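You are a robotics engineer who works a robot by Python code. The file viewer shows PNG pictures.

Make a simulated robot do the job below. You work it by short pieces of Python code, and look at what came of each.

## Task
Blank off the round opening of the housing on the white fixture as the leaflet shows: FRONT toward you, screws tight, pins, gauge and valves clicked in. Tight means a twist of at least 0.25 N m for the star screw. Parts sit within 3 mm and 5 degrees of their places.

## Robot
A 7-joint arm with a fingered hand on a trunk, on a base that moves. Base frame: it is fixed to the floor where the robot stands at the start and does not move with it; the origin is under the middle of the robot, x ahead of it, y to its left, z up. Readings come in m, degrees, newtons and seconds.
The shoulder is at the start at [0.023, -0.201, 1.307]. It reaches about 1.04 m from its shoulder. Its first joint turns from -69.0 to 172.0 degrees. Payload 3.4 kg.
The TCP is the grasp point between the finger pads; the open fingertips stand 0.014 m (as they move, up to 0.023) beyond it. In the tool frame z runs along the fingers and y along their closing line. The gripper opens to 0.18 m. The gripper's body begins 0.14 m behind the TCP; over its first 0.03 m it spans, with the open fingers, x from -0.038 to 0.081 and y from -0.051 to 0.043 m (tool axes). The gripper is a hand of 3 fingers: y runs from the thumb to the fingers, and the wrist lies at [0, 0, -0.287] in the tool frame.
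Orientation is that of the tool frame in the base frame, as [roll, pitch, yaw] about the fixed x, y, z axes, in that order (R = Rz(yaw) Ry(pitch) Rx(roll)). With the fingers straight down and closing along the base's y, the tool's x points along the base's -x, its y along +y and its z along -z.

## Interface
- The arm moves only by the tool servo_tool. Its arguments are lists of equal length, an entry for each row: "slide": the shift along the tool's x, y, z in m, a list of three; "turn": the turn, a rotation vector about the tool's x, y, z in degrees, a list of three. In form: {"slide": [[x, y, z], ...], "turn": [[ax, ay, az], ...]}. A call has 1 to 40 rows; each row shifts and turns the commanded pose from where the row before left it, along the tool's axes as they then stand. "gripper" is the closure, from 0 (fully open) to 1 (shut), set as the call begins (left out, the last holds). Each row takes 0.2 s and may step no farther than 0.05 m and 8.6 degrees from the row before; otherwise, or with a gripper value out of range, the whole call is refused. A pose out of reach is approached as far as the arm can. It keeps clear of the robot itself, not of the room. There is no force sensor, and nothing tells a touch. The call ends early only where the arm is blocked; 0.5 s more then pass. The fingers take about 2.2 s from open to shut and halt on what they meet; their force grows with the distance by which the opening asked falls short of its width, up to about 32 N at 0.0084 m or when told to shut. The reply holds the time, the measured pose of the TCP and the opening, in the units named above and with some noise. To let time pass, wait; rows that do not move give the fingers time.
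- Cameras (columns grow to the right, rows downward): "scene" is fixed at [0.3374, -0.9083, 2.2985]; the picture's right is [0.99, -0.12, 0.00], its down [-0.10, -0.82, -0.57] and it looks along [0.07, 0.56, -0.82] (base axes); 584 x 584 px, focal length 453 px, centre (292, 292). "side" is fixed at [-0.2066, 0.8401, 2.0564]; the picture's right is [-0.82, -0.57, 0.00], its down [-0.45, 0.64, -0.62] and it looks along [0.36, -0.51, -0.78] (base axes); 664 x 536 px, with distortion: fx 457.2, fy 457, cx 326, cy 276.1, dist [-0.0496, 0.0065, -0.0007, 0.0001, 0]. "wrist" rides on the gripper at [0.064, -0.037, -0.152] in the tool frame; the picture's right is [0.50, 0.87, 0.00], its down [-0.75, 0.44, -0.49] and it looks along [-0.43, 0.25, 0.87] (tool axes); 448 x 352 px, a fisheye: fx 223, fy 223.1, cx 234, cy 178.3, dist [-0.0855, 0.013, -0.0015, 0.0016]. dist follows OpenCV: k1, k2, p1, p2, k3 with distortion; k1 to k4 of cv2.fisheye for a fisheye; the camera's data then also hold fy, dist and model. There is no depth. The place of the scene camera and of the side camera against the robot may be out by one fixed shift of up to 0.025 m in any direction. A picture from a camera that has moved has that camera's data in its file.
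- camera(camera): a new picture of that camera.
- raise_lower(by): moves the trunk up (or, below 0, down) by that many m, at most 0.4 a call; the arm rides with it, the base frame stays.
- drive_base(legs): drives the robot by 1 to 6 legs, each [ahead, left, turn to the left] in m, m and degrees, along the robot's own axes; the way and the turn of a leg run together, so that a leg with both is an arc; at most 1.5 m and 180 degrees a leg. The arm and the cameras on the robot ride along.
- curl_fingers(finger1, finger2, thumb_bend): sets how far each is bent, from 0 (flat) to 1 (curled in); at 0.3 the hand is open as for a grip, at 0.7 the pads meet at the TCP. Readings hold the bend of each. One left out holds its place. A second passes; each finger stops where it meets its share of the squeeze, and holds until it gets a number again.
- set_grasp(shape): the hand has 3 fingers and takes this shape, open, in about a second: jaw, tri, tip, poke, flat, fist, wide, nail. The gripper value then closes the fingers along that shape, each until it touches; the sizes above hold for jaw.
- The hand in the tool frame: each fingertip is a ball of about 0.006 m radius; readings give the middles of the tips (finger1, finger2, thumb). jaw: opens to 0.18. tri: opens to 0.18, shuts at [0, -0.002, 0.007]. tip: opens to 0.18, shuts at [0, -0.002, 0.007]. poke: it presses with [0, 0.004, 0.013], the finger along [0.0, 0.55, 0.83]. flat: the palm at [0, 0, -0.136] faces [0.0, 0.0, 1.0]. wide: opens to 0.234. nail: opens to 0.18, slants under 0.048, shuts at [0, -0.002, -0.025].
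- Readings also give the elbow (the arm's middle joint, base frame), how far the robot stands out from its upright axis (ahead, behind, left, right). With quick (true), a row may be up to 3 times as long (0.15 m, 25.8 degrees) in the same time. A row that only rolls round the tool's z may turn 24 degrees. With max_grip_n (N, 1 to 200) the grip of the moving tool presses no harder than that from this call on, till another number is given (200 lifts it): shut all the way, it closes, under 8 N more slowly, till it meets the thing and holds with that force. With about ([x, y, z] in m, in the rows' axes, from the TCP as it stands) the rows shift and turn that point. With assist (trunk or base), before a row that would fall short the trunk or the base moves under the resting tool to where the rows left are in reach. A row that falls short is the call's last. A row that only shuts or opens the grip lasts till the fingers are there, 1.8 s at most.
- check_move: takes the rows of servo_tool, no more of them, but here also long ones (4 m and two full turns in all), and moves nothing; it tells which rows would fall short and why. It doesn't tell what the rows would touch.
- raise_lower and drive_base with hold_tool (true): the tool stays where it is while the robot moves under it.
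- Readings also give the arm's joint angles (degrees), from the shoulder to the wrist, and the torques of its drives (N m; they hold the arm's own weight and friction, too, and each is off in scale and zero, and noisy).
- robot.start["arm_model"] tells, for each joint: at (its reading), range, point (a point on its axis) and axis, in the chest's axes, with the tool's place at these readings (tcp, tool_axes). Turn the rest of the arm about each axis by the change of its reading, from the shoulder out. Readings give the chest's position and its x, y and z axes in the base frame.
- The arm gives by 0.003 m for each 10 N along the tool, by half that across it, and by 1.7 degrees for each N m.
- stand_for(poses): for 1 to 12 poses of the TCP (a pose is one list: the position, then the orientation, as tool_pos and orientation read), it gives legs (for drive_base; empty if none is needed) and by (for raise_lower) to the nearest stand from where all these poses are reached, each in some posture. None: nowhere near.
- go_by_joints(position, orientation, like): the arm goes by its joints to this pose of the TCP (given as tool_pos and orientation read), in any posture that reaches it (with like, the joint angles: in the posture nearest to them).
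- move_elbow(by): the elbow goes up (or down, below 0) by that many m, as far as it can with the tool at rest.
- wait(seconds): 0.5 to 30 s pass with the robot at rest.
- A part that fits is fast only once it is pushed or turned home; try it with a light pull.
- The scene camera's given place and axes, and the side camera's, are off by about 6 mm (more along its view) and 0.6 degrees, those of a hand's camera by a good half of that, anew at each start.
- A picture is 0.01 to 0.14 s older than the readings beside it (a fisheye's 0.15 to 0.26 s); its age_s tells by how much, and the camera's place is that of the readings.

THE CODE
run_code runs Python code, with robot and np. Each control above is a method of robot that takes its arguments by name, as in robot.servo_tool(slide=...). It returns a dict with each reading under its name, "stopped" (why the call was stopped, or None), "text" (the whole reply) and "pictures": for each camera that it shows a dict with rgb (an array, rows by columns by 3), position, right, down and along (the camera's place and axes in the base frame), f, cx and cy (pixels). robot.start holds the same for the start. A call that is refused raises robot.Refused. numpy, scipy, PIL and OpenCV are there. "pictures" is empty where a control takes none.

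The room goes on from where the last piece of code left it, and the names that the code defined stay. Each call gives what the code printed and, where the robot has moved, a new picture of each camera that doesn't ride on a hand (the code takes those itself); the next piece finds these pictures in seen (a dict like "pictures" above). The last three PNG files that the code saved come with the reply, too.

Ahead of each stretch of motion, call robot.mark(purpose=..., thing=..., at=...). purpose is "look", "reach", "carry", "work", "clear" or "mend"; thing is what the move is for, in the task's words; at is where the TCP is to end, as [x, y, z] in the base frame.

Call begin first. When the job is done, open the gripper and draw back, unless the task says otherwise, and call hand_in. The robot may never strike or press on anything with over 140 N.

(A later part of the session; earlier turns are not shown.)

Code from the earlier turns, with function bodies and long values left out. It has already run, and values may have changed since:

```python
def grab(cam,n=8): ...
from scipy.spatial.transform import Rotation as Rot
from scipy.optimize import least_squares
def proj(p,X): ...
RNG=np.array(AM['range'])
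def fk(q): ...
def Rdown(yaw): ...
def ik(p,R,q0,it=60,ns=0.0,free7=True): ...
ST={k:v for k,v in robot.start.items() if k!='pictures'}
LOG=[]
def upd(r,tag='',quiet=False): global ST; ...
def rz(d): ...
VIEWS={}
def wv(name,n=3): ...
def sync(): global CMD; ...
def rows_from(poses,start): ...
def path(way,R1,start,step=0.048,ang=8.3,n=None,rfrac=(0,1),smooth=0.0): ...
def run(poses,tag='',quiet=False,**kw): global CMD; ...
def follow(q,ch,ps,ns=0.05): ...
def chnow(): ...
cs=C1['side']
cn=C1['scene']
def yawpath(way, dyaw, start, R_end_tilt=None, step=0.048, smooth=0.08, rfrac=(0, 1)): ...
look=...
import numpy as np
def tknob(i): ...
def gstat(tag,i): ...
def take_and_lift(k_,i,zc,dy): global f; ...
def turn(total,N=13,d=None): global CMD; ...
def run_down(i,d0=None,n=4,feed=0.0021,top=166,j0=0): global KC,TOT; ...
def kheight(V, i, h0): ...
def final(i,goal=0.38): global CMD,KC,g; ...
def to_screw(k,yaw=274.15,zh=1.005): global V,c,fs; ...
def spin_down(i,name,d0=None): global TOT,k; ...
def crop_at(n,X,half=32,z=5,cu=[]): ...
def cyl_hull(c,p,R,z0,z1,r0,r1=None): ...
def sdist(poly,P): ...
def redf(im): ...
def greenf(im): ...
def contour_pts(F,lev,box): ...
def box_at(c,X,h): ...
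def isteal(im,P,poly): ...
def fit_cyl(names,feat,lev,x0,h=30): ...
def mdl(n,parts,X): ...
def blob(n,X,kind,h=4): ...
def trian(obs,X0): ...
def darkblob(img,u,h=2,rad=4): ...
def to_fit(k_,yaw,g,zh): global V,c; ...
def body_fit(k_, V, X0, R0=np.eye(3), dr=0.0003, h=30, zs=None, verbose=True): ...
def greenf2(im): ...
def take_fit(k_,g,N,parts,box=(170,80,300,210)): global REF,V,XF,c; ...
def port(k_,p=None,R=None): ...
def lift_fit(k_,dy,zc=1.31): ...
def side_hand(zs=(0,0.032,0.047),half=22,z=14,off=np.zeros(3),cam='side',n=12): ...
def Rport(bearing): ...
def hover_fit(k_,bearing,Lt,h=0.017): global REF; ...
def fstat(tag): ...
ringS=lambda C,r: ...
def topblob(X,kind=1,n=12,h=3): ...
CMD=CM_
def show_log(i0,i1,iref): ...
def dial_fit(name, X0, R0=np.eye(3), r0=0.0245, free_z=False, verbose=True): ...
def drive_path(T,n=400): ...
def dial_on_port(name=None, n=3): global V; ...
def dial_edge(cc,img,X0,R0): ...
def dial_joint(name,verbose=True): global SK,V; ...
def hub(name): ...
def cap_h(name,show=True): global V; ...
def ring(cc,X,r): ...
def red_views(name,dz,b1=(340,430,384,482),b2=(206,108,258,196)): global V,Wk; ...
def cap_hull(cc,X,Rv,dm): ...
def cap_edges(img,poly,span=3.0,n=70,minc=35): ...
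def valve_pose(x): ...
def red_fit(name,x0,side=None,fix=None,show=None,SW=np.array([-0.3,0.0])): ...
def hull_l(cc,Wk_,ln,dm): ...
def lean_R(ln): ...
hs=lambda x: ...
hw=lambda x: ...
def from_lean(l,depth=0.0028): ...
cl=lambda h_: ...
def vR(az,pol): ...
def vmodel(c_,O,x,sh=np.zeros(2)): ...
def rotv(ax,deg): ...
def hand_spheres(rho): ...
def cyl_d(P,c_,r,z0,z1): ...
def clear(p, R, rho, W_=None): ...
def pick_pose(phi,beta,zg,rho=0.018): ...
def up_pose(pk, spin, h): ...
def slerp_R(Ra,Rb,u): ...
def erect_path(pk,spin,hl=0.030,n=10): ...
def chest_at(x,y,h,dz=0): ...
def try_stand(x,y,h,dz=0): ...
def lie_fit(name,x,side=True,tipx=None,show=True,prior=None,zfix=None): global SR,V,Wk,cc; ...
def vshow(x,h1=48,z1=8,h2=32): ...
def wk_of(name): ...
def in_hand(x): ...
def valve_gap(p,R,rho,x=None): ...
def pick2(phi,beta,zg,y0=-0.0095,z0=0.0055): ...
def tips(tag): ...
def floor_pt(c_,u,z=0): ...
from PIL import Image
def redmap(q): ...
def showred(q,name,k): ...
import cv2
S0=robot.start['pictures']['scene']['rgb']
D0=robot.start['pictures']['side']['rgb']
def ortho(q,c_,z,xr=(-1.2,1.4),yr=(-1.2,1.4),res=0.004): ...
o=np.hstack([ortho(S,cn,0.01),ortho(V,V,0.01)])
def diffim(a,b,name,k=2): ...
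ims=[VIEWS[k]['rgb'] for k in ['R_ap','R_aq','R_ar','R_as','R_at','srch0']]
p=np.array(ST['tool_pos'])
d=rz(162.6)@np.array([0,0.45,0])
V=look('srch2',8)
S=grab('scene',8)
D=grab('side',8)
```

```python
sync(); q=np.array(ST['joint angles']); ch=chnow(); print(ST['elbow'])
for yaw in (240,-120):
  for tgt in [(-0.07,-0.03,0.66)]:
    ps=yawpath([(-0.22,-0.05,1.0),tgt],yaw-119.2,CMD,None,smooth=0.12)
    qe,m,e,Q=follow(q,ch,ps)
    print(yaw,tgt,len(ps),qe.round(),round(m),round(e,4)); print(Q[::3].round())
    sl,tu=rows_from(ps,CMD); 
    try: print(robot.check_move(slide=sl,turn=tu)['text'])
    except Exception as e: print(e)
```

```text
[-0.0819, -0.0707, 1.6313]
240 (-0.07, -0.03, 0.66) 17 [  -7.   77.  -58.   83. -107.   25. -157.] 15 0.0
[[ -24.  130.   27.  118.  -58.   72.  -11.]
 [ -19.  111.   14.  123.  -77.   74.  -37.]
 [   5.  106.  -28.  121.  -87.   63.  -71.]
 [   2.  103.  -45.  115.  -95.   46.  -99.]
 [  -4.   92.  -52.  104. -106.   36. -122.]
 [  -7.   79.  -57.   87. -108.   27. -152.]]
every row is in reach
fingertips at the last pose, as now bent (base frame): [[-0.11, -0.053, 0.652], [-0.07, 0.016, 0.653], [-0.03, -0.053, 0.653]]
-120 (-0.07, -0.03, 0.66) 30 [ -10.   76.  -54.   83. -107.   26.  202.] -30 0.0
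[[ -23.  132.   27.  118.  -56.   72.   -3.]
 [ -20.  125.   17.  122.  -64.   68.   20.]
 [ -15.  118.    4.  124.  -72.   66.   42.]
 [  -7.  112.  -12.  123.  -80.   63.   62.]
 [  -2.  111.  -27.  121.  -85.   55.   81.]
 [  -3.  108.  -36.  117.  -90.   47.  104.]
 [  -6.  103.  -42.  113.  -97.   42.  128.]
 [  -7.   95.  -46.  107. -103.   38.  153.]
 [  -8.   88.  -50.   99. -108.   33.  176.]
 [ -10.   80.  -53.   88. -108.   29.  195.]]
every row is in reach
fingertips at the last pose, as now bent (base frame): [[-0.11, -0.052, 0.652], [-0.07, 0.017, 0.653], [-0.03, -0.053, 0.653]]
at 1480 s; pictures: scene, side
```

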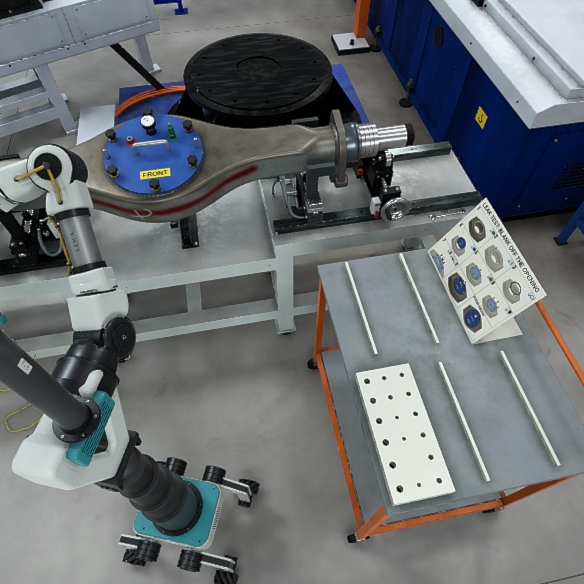

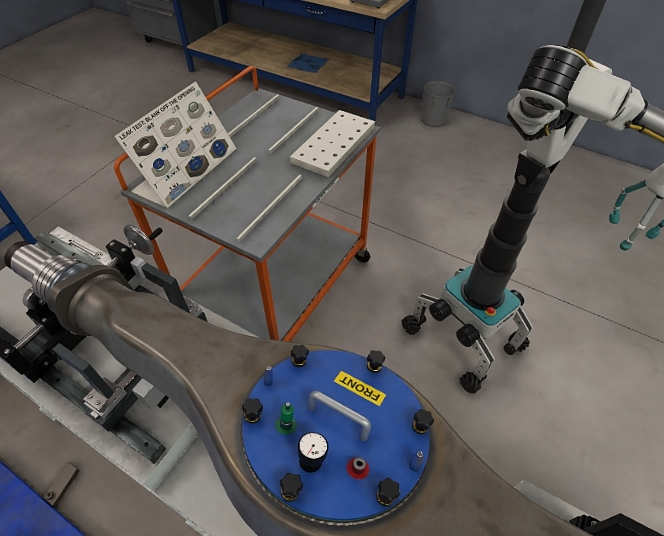

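```python
def Rlook(bear,phi):
    # tool tilted by phi from straight down toward world bearing, camera on the upper side
    ax=np.array([np.sin(np.radians(bear)),-np.cos(np.radians(bear)),0])
    return rotv(ax,phi)@Rdown(bear-30)
Rl=Rlook(95,62); print(Rl[:,2].round(2),(Rl@np.array([-0.43,0.25,0.87])).round(2),(Rl@np.array([0.064,-0.037,-0.152])).round(3))
tgt=np.array([-0.08,0.13,0.72])
ps=path([(-0.22,-0.03,1.0),tgt],Rl,CMD,smooth=0.12)
qe,m,e,Q=follow(q,ch,ps); print(len(ps),m,e); print(Q[::3].round(),qe.round())
for qq in Q[::3]:
    pp,RR,pts,axs=fk(qq); print((ch[0]+pts@ch[1].T)[[3,5]].round(2).tolist())
sl,tu=rows_from(ps,CMD); print(robot.check_move(slide=sl,turn=tu)['text'])
```

```text
[-0.08  0.88 -0.47] [-0.05  0.53 -0.85] [ 0.009 -0.099  0.137]
16 0.0 0.2103833535892772
[[ -22.  131.   26.  120.  -59.   71.   -3.]
 [ -15.  120.    8.  134.  -90.   66.   18.]
 [ -14.  111.  -12.  140. -127.   68.   42.]
 [ -20.   95.  -27.  135. -163.   76.   58.]
 [ -16.   77.  -42.  119. -164.   82.   69.]
 [   7.   66.  -74.   98. -164.   85.   87.]] [   7.   66.  -74.   98. -164.   85.   87.]
[[-0.07, -0.06, 1.62], [-0.36, -0.23, 1.52]]
[[-0.01, -0.03, 1.57], [-0.27, -0.21, 1.41]]
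[[0.02, -0.0, 1.51], [-0.19, -0.18, 1.28]]
[[0.06, 0.01, 1.39], [-0.13, -0.17, 1.14]]
[[0.09, -0.01, 1.28], [-0.1, -0.18, 1.02]]
[[0.04, -0.03, 1.21], [-0.08, -0.18, 0.9]]
would fall short: row 11, 12, 13, 14, 15, 16 (row 11: joint 1, 5 at its end (1 is at the shoulder); short by 0.023 m and 3.0 degrees; another posture of the arm reaches the last pose; with assist the robot looks for a place from which the rows are in reach)
fingertips at the last pose, as now bent (base frame): [[-0.042, 0.152, 0.737], [-0.079, 0.115, 0.676], [-0.123, 0.144, 0.738]]
at 1480 s; pictures: scene, side
```

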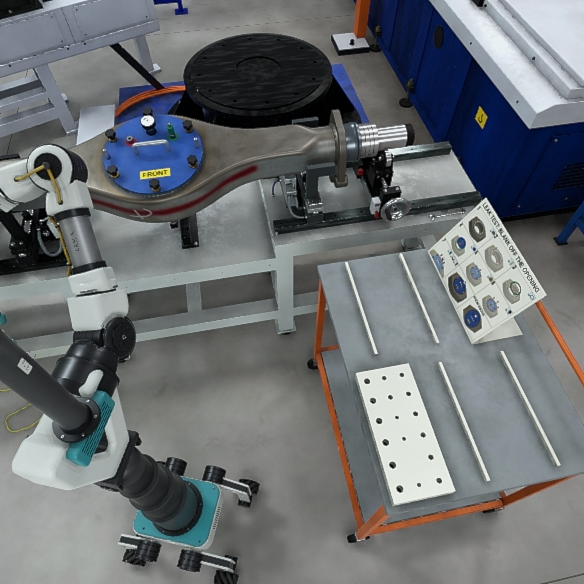

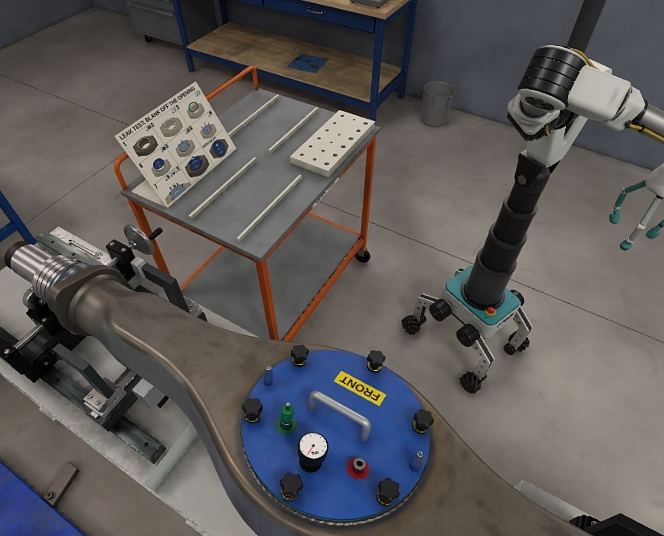

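```python
tgt=np.array([-0.07,-0.03,0.64])
ps=yawpath([(-0.22,-0.05,1.0),tgt],220-119.2,CMD,None,smooth=0.12)
robot.mark(purpose='look',thing='fallen red valve',at=list(map(float,tgt)))
run(ps,'down',gripper=0.0)
V=look('srch3',8); showred(V,'w.png',3)
```

```text
[down] t=1484.3 stop=None pos=[-0.0678, -0.0287, 0.6394] ori=[-180.0, 0.0, -140.1] w=0.1794 base=[-0.0699, -0.5627, 162.1]
    q=[-7.2, 74.3, -56.5, 81.4, -108.7, 26.4, -136.8] tau=[2.72, 16.38, 1.63, 1.59, 0.09, 0.16, 0.18] chestz=1.3867
    tips=[[0.0835, 0.048, 0.0069], [-0.0831, 0.0479, 0.0071], [-0.0003, -0.0959, 0.0066]] bend=[0.3, 0.3, 0.3]
at 1485 s; pictures: scene, side, w.png
```

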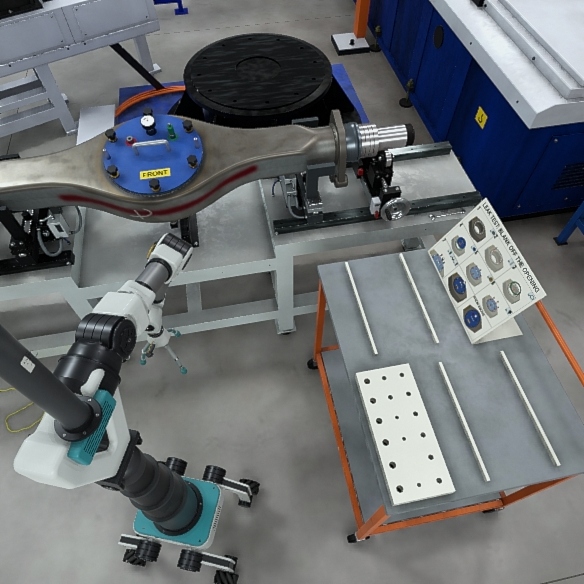

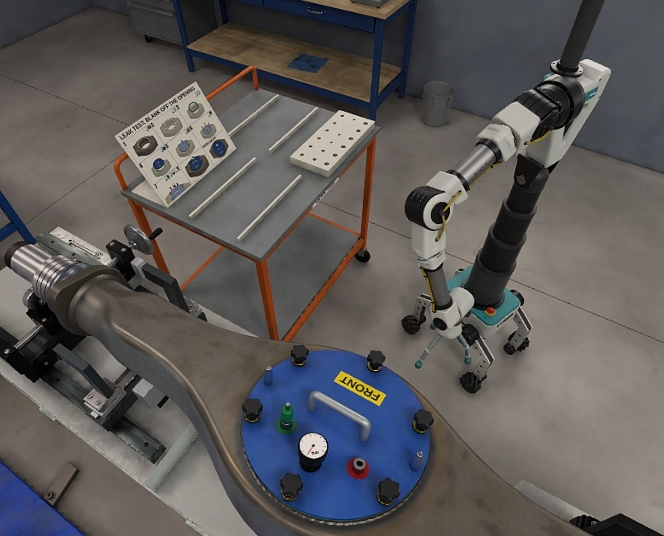

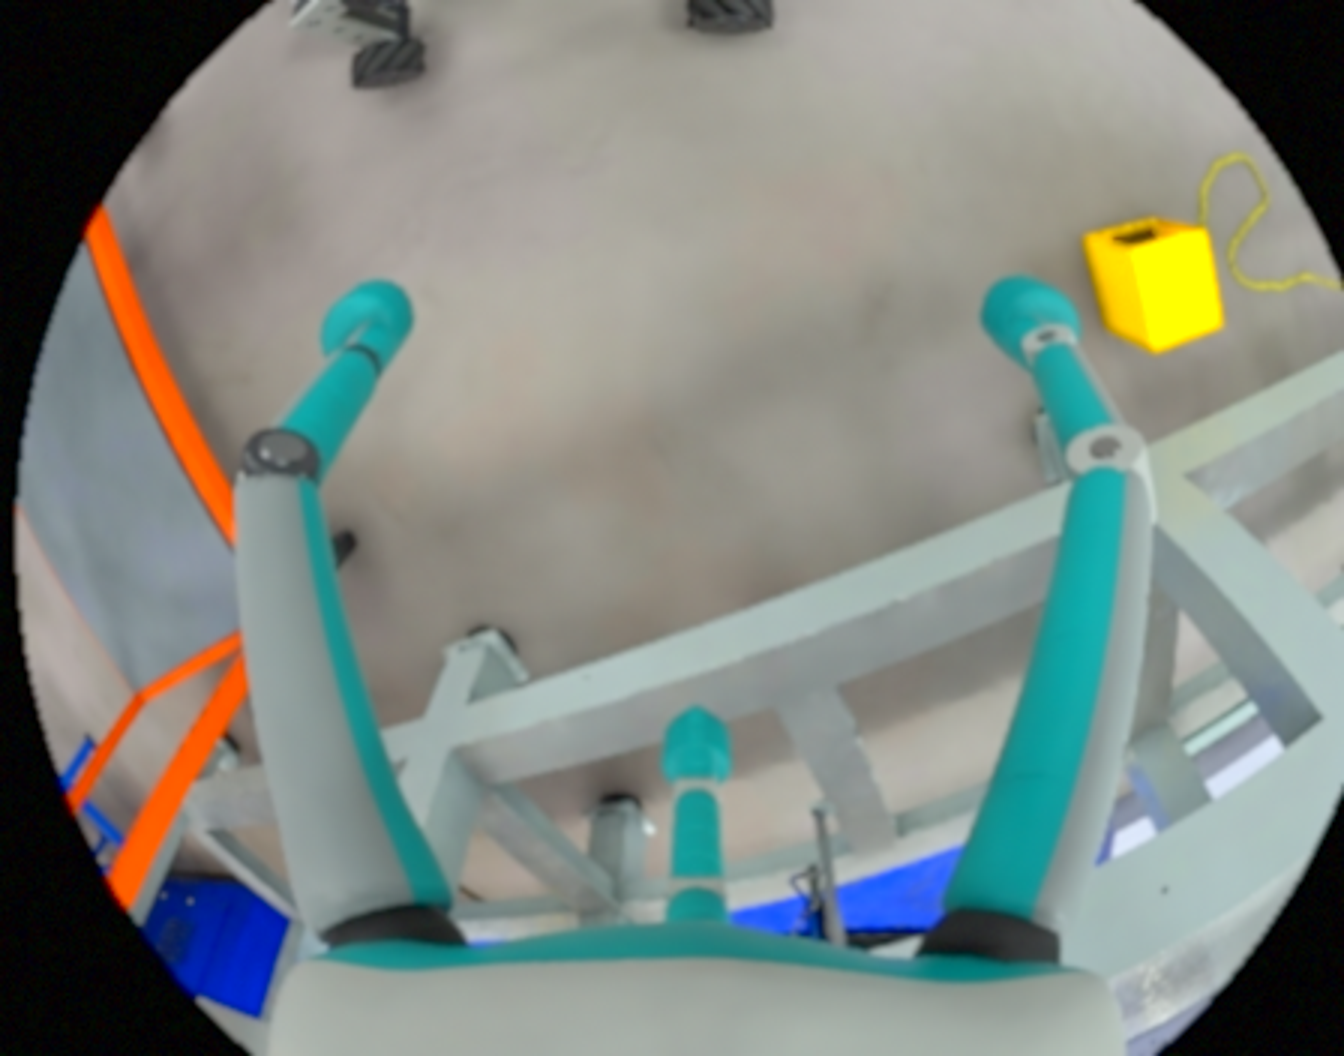

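```python
robot.mark(purpose='look',thing='fallen red valve',at=[-0.068,-0.029,0.24])
upd(robot.raise_lower(by=-0.4),'lower'); sync()
V=look('srch4',8); showred(V,'w.png',3)
```

```text
[lower] t=1490.3 stop=None pos=[-0.071, -0.0277, 0.2405] ori=[179.9, 0.0, -140.0] w=0.1794 base=[-0.07, -0.5627, 162.1]
    q=[-3.2, 78.4, -50.5, 87.8, -123.8, 15.7, -120.7] tau=[-0.34, 15.41, -0.1, 1.59, -0.06, 0.02, 0.17] chestz=0.9851
    tips=[[0.0835, 0.048, 0.0069], [-0.0831, 0.0479, 0.0071], [-0.0003, -0.0959, 0.0066]] bend=[0.3, 0.3, 0.3]
at 1491 s; pictures: scene, side, w.png
```

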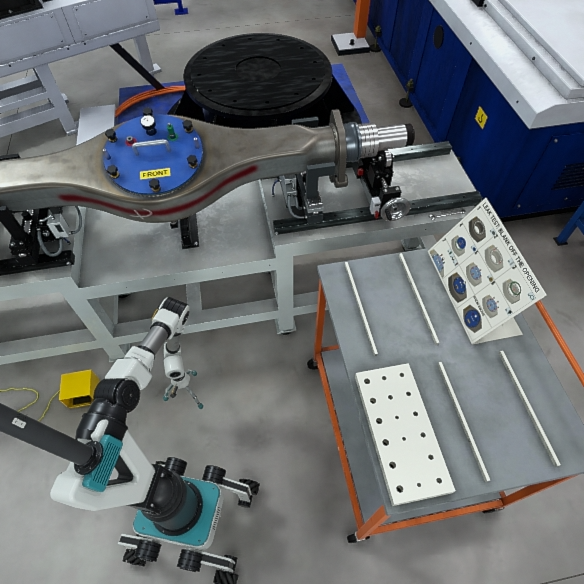

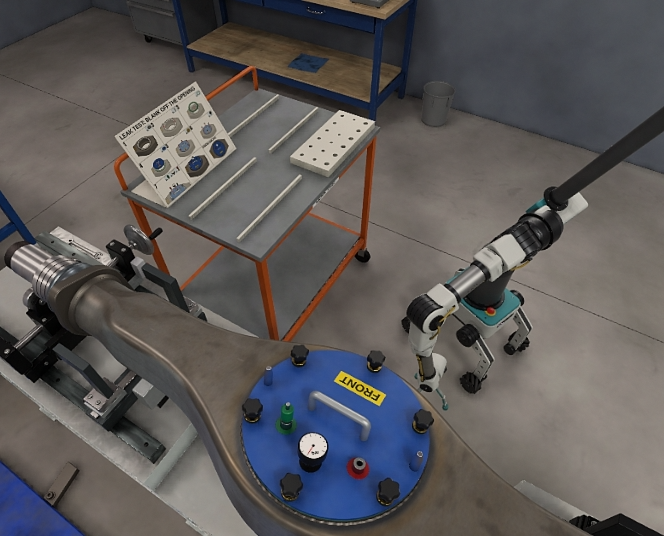

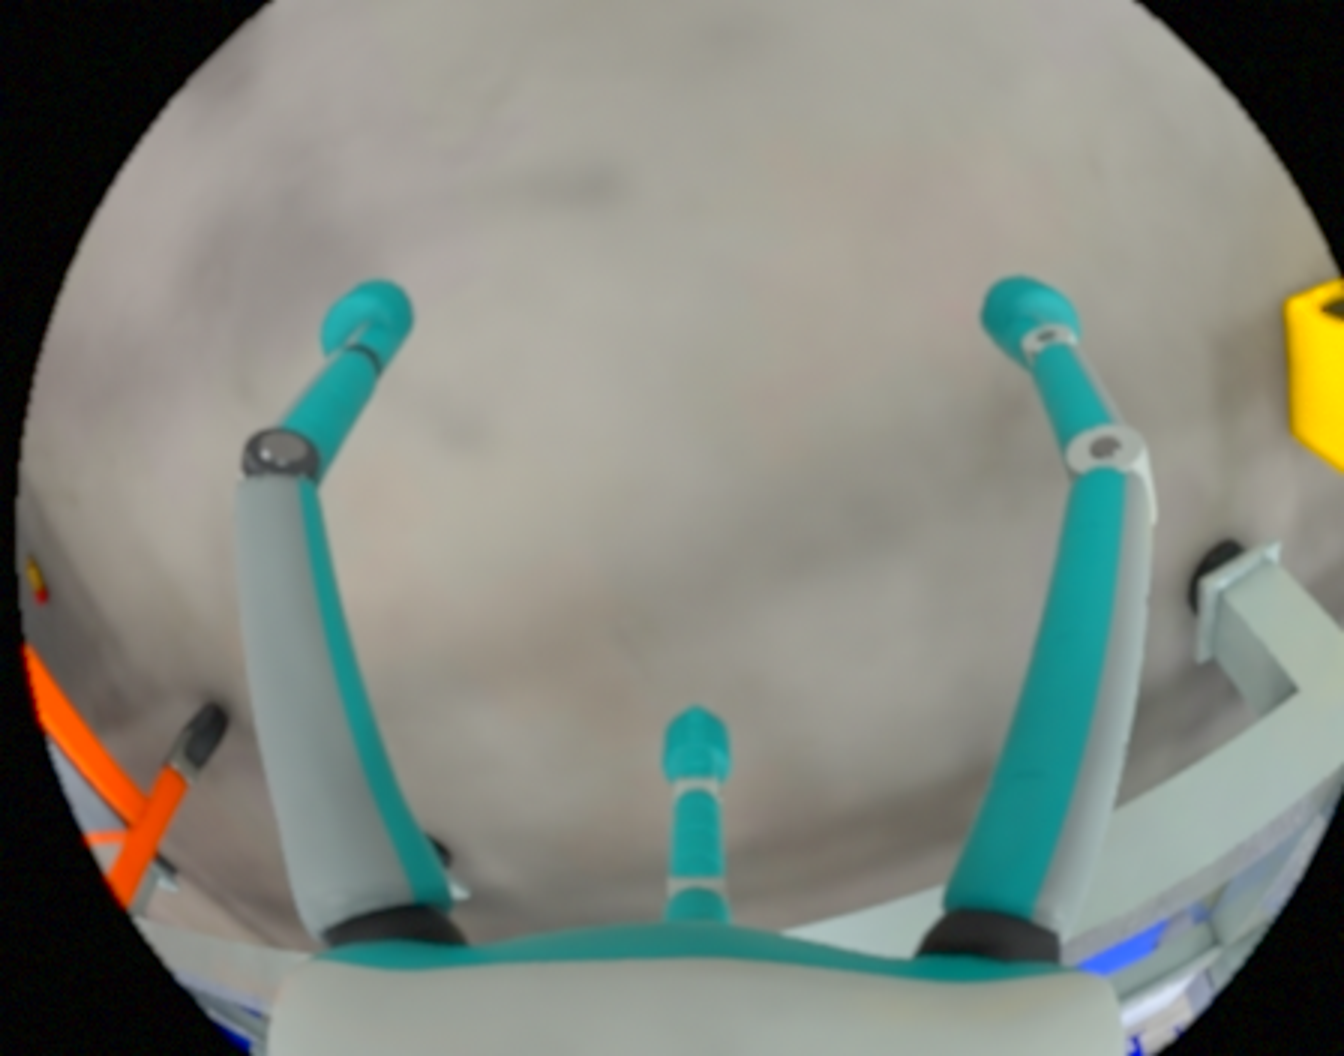

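```python
V=wv('srch4',16)
c=V['f32'][170:310,0:100]; c=255*(c/255)**0.7
Image.fromarray(c.astype(np.uint8)).resize((800,1120),Image.BICUBIC).save('w.png')
def ray(c_,u):
    s=least_squares(lambda a:proj(c_,c_['position']+(c_['along']*np.cos(np.hypot(*a))+(c_['right']*a[0]+c_['down']*a[1])*np.sinc(np.hypot(*a)/np.pi))[None])[0]-np.array(u),[(u[0]-c_['cx'])/c_['f'],(u[1]-c_['cy'])/c_['f']+1e-6]); a=s.x
    return c_['along']*np.cos(np.hypot(*a))+(c_['right']*a[0]+c_['down']*a[1])*np.sinc(np.hypot(*a)/np.pi)
def hit(c_,u,z):
    d=ray(c_,u); return c_['position']+d*(z-c_['position'][2])/d[2]
for u in [(13.5,198),(11,190)]: print(u,hit(V,u,0.01).round(3))
print('wheel',hit(V,(72,236),0.0).round(3))
print(V['position'])
S=grab('scene',8); D=grab('side',8)
Image.fromarray(S['rgb'][240:570,290:450]).resize((640,1320),Image.BICUBIC).save('s.png')
Image.fromarray(D['rgb'][110:360,220:400]).resize((900,1250),Image.BICUBIC).save('d.png')
```

```text
(13.5, 198) [ 0.855 -0.119  0.01 ]
(11, 190) [ 0.832 -0.152  0.01 ]
wheel [0.583 0.132 0.   ]
[-0.0958 -0.098   0.3922]
at 1491 s; pictures: w.png, s.png, d.png
```

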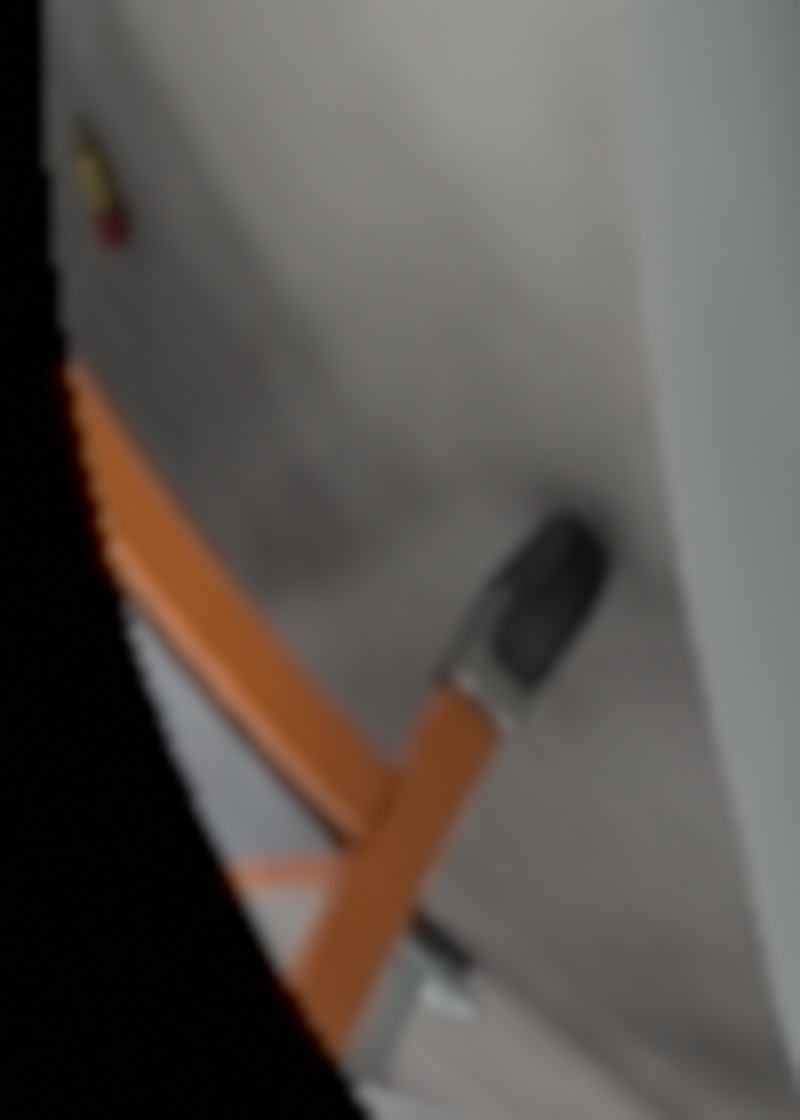

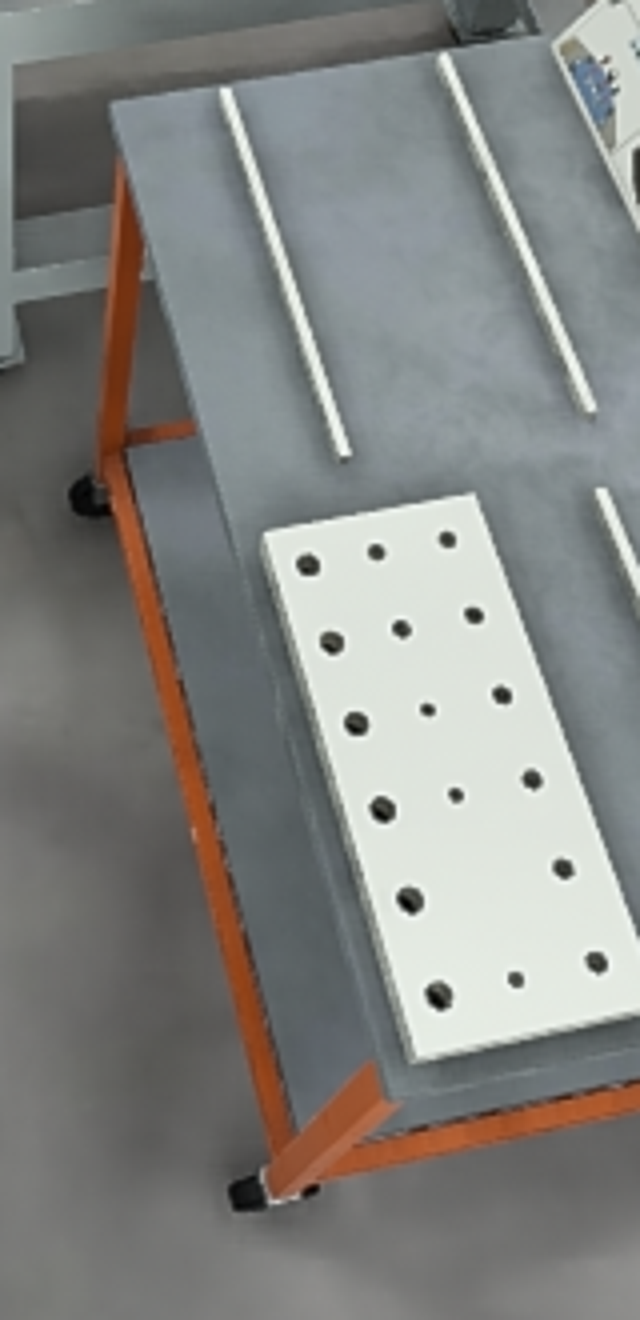

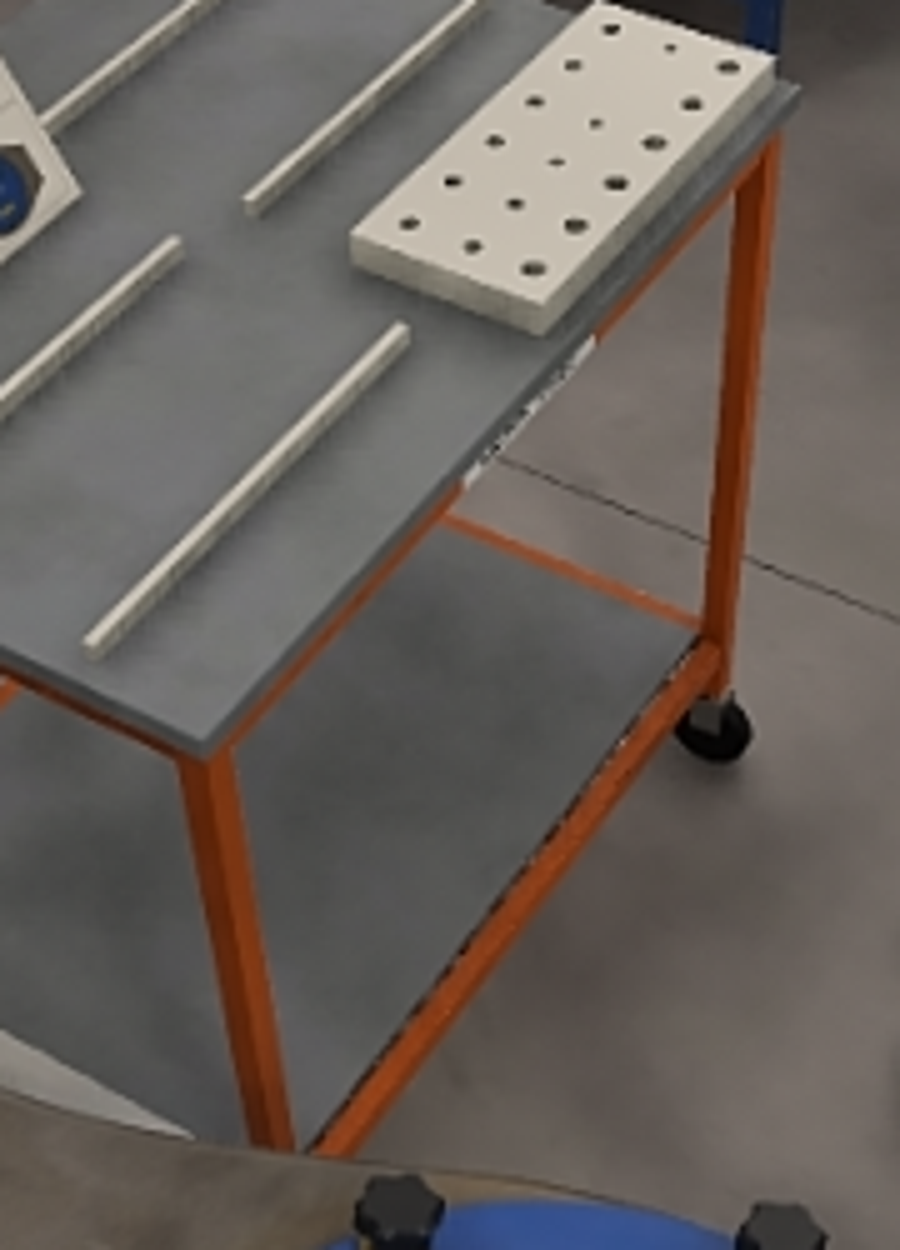

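```python
def orange_edges(q,box):
    f=q['f32'] if 'f32' in q else q['rgb'].astype(np.float32)
    return (f[...,0]-f[...,2])/(f.sum(2)+30)
views={'s':(S,cn),'d':(D,cs),'w1':(VIEWS['srch1'],)*2,'w2':(VIEWS['srch2'],)*2,'w3':(VIEWS['srch3'],)*2,'w4':(VIEWS['srch4'],)*2}
# rough fit from hand-picked points: rail as a box section
def rail_pts(par,edge,n=60):
    x0,al,zb,zt,th=par; d=np.array([-np.sin(np.radians(al)),np.cos(np.radians(al)),0]); nn=np.array([d[1],-d[0],0])
    s=np.linspace(-0.62,0.27,n); off={'fb':(0,zb),'ft':(0,zt),'bt':(th,zt),'bb':(th,zb)}[edge]
    return np.array([x0,-0.13,0])+s[:,None]*d+nn*off[0]+[0,0,off[1]]
# silhouette samples of the rail from the orange mask along cross lines
def samples(key,par):
    q,c_=views[key]; o=orange_edges(q,None); out=[]
    mid=0.5*(rail_pts(par,'fb')+rail_pts(par,'bt')); u=proj(c_,mid); t=np.gradient(u,axis=0); t/=np.linalg.norm(t,axis=1)[:,None]; nn=np.c_[t[:,1],-t[:,0]]
    for i in range(3,len(u)-3):
        s=np.arange(-14,14.01,0.1); P=u[i]+s[:,None]*nn[i]
        if (P<1).any() or (P[:,0]>o.shape[1]-2).any() or (P[:,1]>o.shape[0]-2).any():
            ok=(P[:,0]>1)&(P[:,1]>1)&(P[:,0]<o.shape[1]-2)&(P[:,1]<o.shape[0]-2); P=P[ok]
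            if len(P)<100: continue
        v=cv2.remap(o,P[:,0].astype(np.float32)[None],P[:,1].astype(np.float32)[None],cv2.INTER_LINEAR)[0]
        if v.max()<0.22: continue
        m=np.where(v>0.5*v.max())[0]
        if m[0]==0 or m[-1]==len(v)-1 or len(m)!=m[-1]-m[0]+1: continue
        out.append((P[m[0]],P[m[-1]]))
    return out
par=[0.60,3,0.17,0.21,0.03]
from scipy.spatial import cKDTree
for it in range(3):
    SM={k:samples(k,par) for k in views}
    def res(p_):
        r=[]
        for k,sm in SM.items():
            if not sm: continue
            c_=views[k][1]; E=[proj(c_,rail_pts(p_,e,400)) for e in ('fb','bt')]
            for a,b in sm:
                def sd(pt,e):
                    j=np.argmin(np.linalg.norm(e-pt,axis=1)); j=min(max(j,1),len(e)-2); t=e[j+1]-e[j-1]; t/=np.linalg.norm(t); return (pt-e[j])@[t[1],-t[0]]
                da=[sd(a,e) for e in E]; db=[sd(b,e) for e in E]
                r+=[max(da),min(db)]
        return np.array(r+[(p_[4]-0.03)*300])
    s=least_squares(res,par,loss='soft_l1',f_scale=0.5,x_scale=[.01,1,.01,.01,.01]); par=s.x; print(par.round(4),{k:len(v) for k,v in SM.items()},np.median(abs(s.fun)).round(2))
RAIL=par.copy()
tiles=[]
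for k in ['w2','w3','w4']:
    q,c_=views[k]; im=cv2.resize(q['rgb'],None,fx=2,fy=2,interpolation=cv2.INTER_CUBIC)
    for e,col in (('fb',(0,255,0)),('ft',(0,255,255)),('bt',(255,0,255))):
        for u in proj(c_,rail_pts(par,e)): cv2.circle(im,(int(u[0]*2+1),int(u[1]*2+1)),1,col,-1)
    tiles.append(im)
Image.fromarray(np.hstack([tiles[0][:,400:],tiles[1][:,:400],tiles[2][:,:400]])).save('w.png')
```

```text
[0.5952 4.0866 0.1659 0.2003 0.0228] {'s': 50, 'd': 49, 'w1': 25, 'w2': 51, 'w3': 37, 'w4': 13} 0.65
[0.595  4.1075 0.1662 0.2003 0.0229] {'s': 50, 'd': 49, 'w1': 25, 'w2': 51, 'w3': 38, 'w4': 13} 0.64
[0.595  4.1032 0.1661 0.2004 0.0228] {'s': 50, 'd': 49, 'w1': 25, 'w2': 51, 'w3': 38, 'w4': 13} 0.64
at 1491 s; pictures: w.png
```

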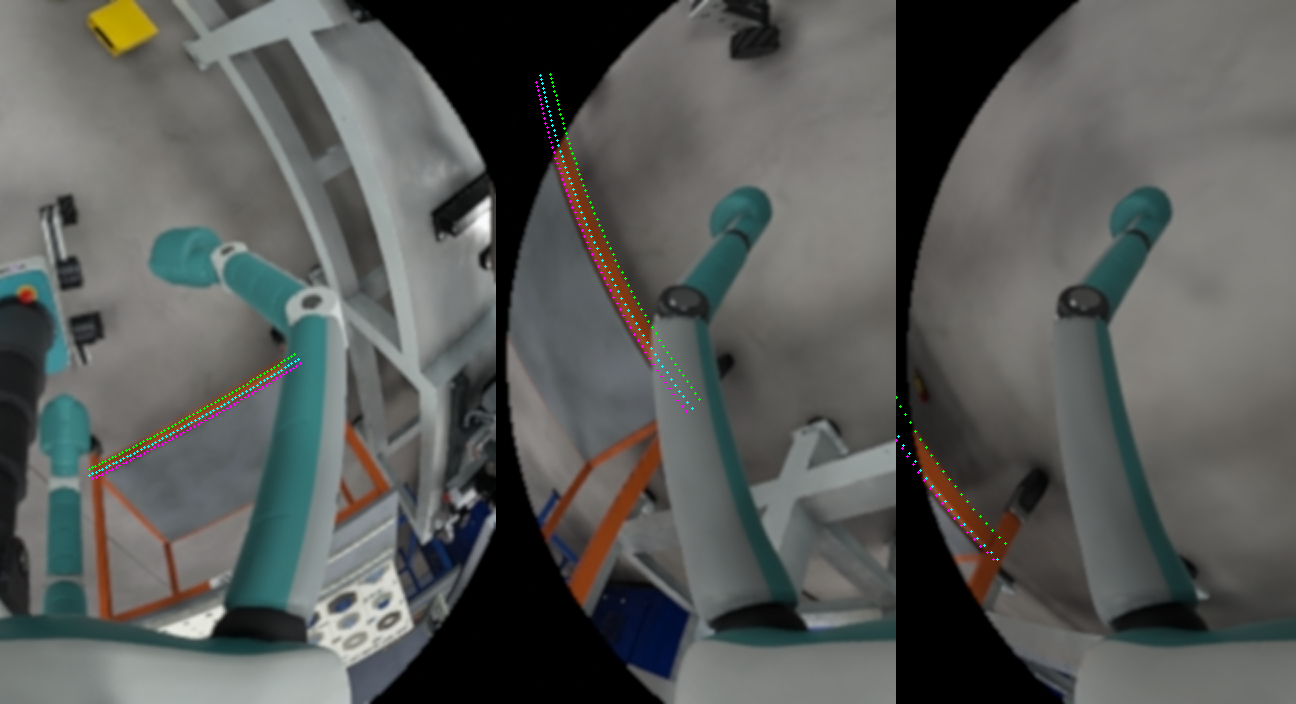

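```python
for i in (18,19,20,22,28): print(LOG[i][1]['chest position'],LOG[i][1]['chest axes'],LOG[i][1]['trunk travel left (down, up)'],LOG[i][1]['elbow'],LOG[i][1]['stands out'])
print(ST['chest position'],ST['trunk travel left (down, up)'],ST['stands out'])
qz=np.array([0,0,0,2,0,0,0.]); pp,RR,pts,axs=fk(qz); print(pp.round(3),pts.round(3),axs.round(2))
def eul(R): return Rot.from_matrix(R).as_euler('xyz',degrees=True)
for el in (45,40,35,30,27,24,21,18,15,10):
    R=Rlook(4,90-el)
    try:
        r=robot.stand_for(poses=[[0.84,-0.135,0.015]+eul(R).tolist()]); print(el,round(0.015+0.287*np.sin(np.radians(el)),3),r['text'])
    except Exception as e: print(el,e)
```

```text
[-0.0737, -0.1966, 1.4078] [[-0.0216, 0.9998, -0.0015], [-0.9997, -0.0216, 0.0063], [0.0063, 0.0016, 1.0]] [-0.513, 0.029] [0.4682, -0.1203, 1.2554] [0.28, 0.286, 0.264, 0.639]
[-0.0775, -0.096, 1.0093] [[-0.0225, 0.9414, -0.3365], [-0.9997, -0.0216, 0.0064], [-0.0013, 0.3366, 0.9417]] [-0.113, 0.429] [0.4748, -0.102, 0.8584] [0.4, 0.285, 0.264, 0.646]
[-0.0797, -0.0349, 0.9046] [[-0.0215, 0.8421, -0.5389], [-0.9997, -0.0216, 0.0061], [-0.0065, 0.5389, 0.8424]] [-0.013, 0.529] [0.4486, -0.1499, 0.7532] [0.583, 0.285, 0.264, 0.636]
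[-0.0812, -0.0361, 0.9048] [[-0.021, 0.8423, -0.5385], [-0.9998, -0.0216, 0.0052], [-0.0072, 0.5385, 0.8426]] [-0.013, 0.529] [0.378, -0.1483, 0.6402] [0.582, 0.285, 0.264, 0.618]
[-0.0813, -0.0345, 0.9049] [[-0.0213, 0.8421, -0.5388], [-0.9998, -0.0216, 0.0057], [-0.0068, 0.5388, 0.8424]] [-0.013, 0.529] [0.3779, -0.1457, 0.6438] [0.583, 0.285, 0.264, 0.621]
[-0.1811, -0.5186, 0.9852] [-0.092, 0.45] [0.441, 0.278, 0.259, 0.652]
[ 0.042 -0.266 -1.026] [[ 0.018 -0.118  0.001]
 [ 0.019 -0.193  0.002]
 [ 0.019 -0.193 -0.114]
 [ 0.051 -0.195 -0.383]
 [ 0.023 -0.196 -0.498]
 [ 0.032 -0.264 -0.739]
 [ 0.034 -0.264 -0.794]] [[-0.   -1.    0.01]
 [-1.    0.   -0.  ]
 [ 0.   -0.01 -1.  ]
 [-0.   -1.    0.01]
 [ 0.04 -0.01 -1.  ]
 [-0.   -1.    0.01]
 [ 0.04 -0.01 -1.  ]]
45 0.218 legs: None
by: None
40 0.199 legs: None
by: None
35 0.18 legs: None
by: None
30 0.158 legs: None
by: None
27 0.145 legs: None
by: None
24 0.132 legs: None
by: None
21 0.118 legs: None
by: None
18 0.104 legs: None
by: None
15 0.089 legs: None
by: None
10 0.065 legs: None
by: None
at 1491 s; pictures: scene, side
```

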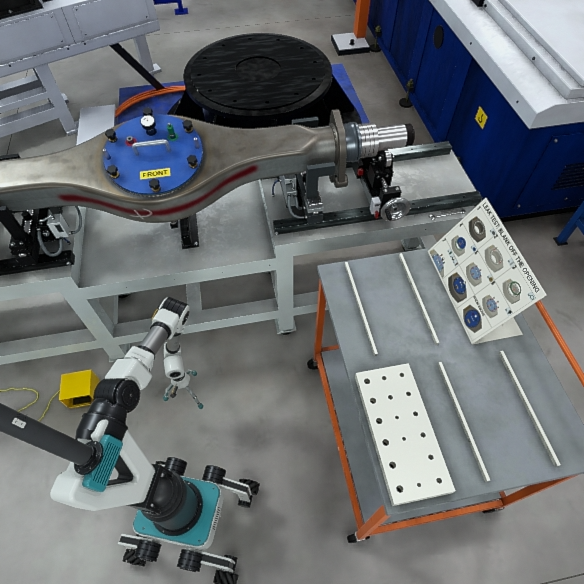

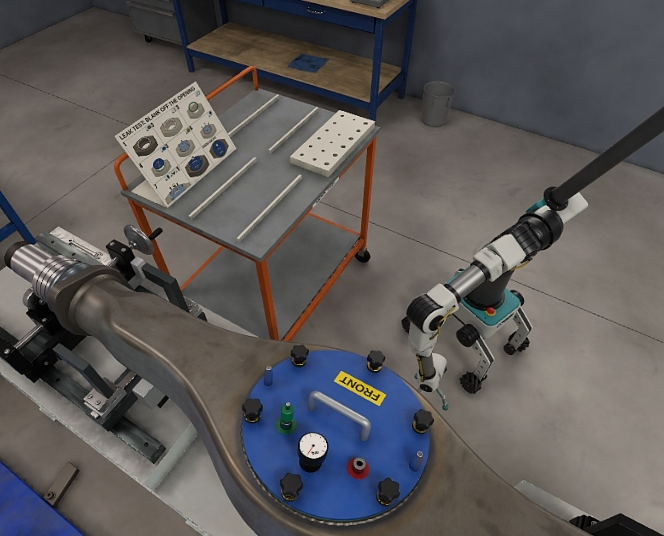

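```python
robot.mark(purpose='mend',thing='fallen red valve',at=[-0.071,-0.028,0.149])
upd(robot.raise_lower(by=-0.092),'lowest'); sync()
V=look('srch5',12); print(ST['chest position'],ST['chest axes'],ST['trunk travel left (down, up)'],ST['stands out'])
c=V['f32'][170:310,0:100]; c=255*(c/255)**0.7
Image.fromarray(c.astype(np.uint8)).resize((800,1120),Image.BICUBIC).save('w.png')
```

```text
[lowest] t=1492.6 stop=None pos=[-0.0701, -0.0282, 0.1462] ori=[179.9, 0.1, -140.0] w=0.1794 base=[-0.0701, -0.5627, 162.1]
    q=[-7.3, 77.8, -38.3, 90.2, -136.1, 13.4, -110.6] tau=[-2.82, 13.09, -0.1, 1.69, -0.35, 0.03, 0.3] chestz=0.8924
    tips=[[0.0835, 0.048, 0.0069], [-0.0831, 0.0479, 0.0071], [-0.0003, -0.0959, 0.0066]] bend=[0.3, 0.3, 0.3]
[-0.2325, -0.5028, 0.8924] [[-0.7888, 0.2506, -0.5613], [-0.3068, -0.9517, 0.0063], [-0.5326, 0.1772, 0.8276]] [0.0, 0.542] [0.603, 0.278, 0.259, 0.652]
at 1493 s; pictures: scene, side, w.png
```

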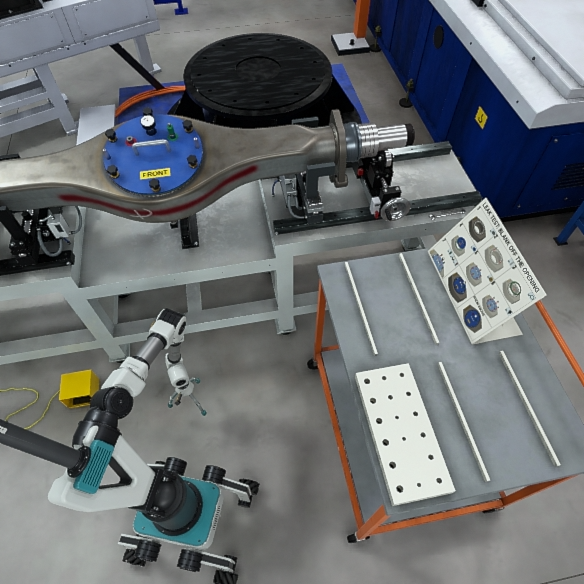

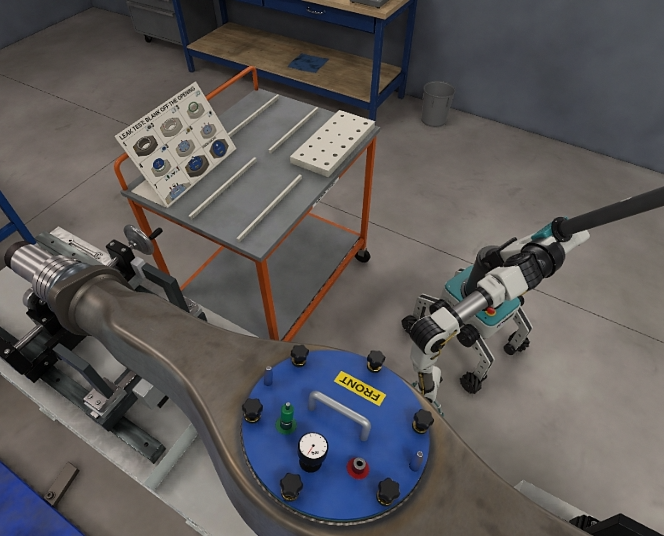

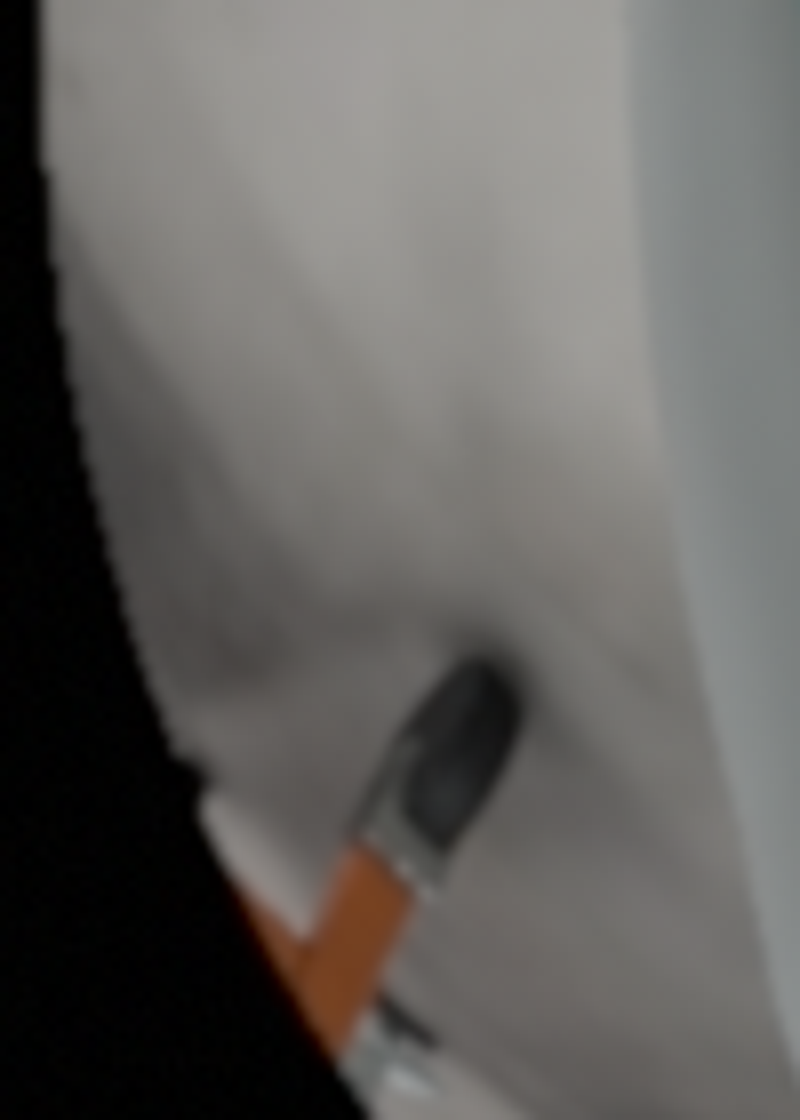

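```python
def rob_axes(h=None):
    h=ST['robot x, y, heading'][2] if h is None else h
    return np.array([np.cos(np.radians(h)),np.sin(np.radians(h)),0]),np.array([np.sin(np.radians(h)),-np.cos(np.radians(h)),0])
def Rslant(bear,el,roll=0):
    # tool z toward world bearing, el degrees below level; roll 0: tool y up (fingers on top)
    b=np.radians(bear); e=np.radians(el); z=np.array([np.cos(b)*np.cos(e),np.sin(b)*np.cos(e),-np.sin(e)]); y=np.array([np.cos(b)*np.sin(e),np.sin(b)*np.sin(e),np.cos(e)])
    return np.c_[np.cross(y,z),y,z]@rz(roll)
def low_pose(a,r,zw,el,roll=0,beta=0):
    x,y,h=ST['robot x, y, heading']; A,Rr=rob_axes(); w=np.array([x,y,0])+A*a+Rr*r+[0,0,zw]; R=Rslant(h-90+beta,el,roll)
    return w+R[:,2]*0.287,R
ch=chnow(); q0=np.array(ST['joint angles']); x,y,h=ST['robot x, y, heading']; A,Rr=rob_axes()
sh=ch[0]+ch[1]@fk(q0)[2][1]; print('shoulder',(sh-[x,y,0])@A,(sh-[x,y,0])@Rr,sh[2])
rng=np.random.default_rng(0)
for roll_ in (0,180):
    p,R=low_pose(0.19,0.32,0.16,28,roll_); sols=[]
    for k in range(60):
        qs=rng.uniform(RNG[:,0],RNG[:,1]); qs[3]=30; qs[0]=rng.uniform(-60,60); qs[1]=rng.uniform(0,40)
        qq,e=ik(ch[1].T@(p-ch[0]),ch[1].T@R,qs,it=150,ns=0.02); qq[6]=(qq[6]+180)%360-180
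        if e<1e-3 and not any(np.abs(qq-s_).max()<25 for s_ in sols): sols.append(qq)
    print(roll_); 
    for s_ in sols: print(s_.round())
```

```text
shoulder 0.18947839071823688 0.19957679189941632 0.8822839033020285
0
[ 20.  21. -26.  43. 135.  66. -26.]
[  46.   19. -127.   24. -146.   63.    2.]
[ 20.   9.   4.  19. -88. -53. 174.]
[ 38.  -6.  87.  34.   9.  34. -10.]
[ 17.   2.  26.  48.  92.  46. -39.]
[  40.   -7.  120.   45.  130.  -34. -151.]
[ 20.  14. -26.  20. -58. -58. 175.]
[  21.    2.   42.   21. -127.  -46.  175.]
[ 44.  -3. 110.  27. -21.  40.  -0.]
[  34.   26. -109.   35.   12.  -70. -169.]
[ 22.  20. -57.  25. -30. -64. 178.]
[ 47.   2. 133.  22. -48.  45.   4.]
180
[ 21.  18. -48.  23. -38. -62.  -3.]
[ 20.   9.   1.  19. -85. -53.  -6.]
[  21.    4.   31.   20. -116.  -48.   -5.]
[ 28.  24. -85.  30.  -6. -68.   4.]
[ 25.  -6.  52.  47.  62.  36. 146.]
[  46.   19. -125.   24. -148.   63. -178.]
[ 16.  13.  -1.  47. 115.  58. 145.]
[ 34.  -8.  74.  40.  28.  33. 161.]
[  22.    0.   55.   23. -141.  -43.   -3.]
[ 24.  24. -41.  41. 146.  69. 159.]
[  44.   -2.  111.   26.  -23.   40. -180.]
[ 42.  -4. 101.  29. -10.  37. 177.]
[ 40.  -7. 120.  45. 129. -34.  29.]
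[ 17.   2.  25.  48.  93.  47. 141.]
at 1493 s; pictures: none, as the robot has not moved
```

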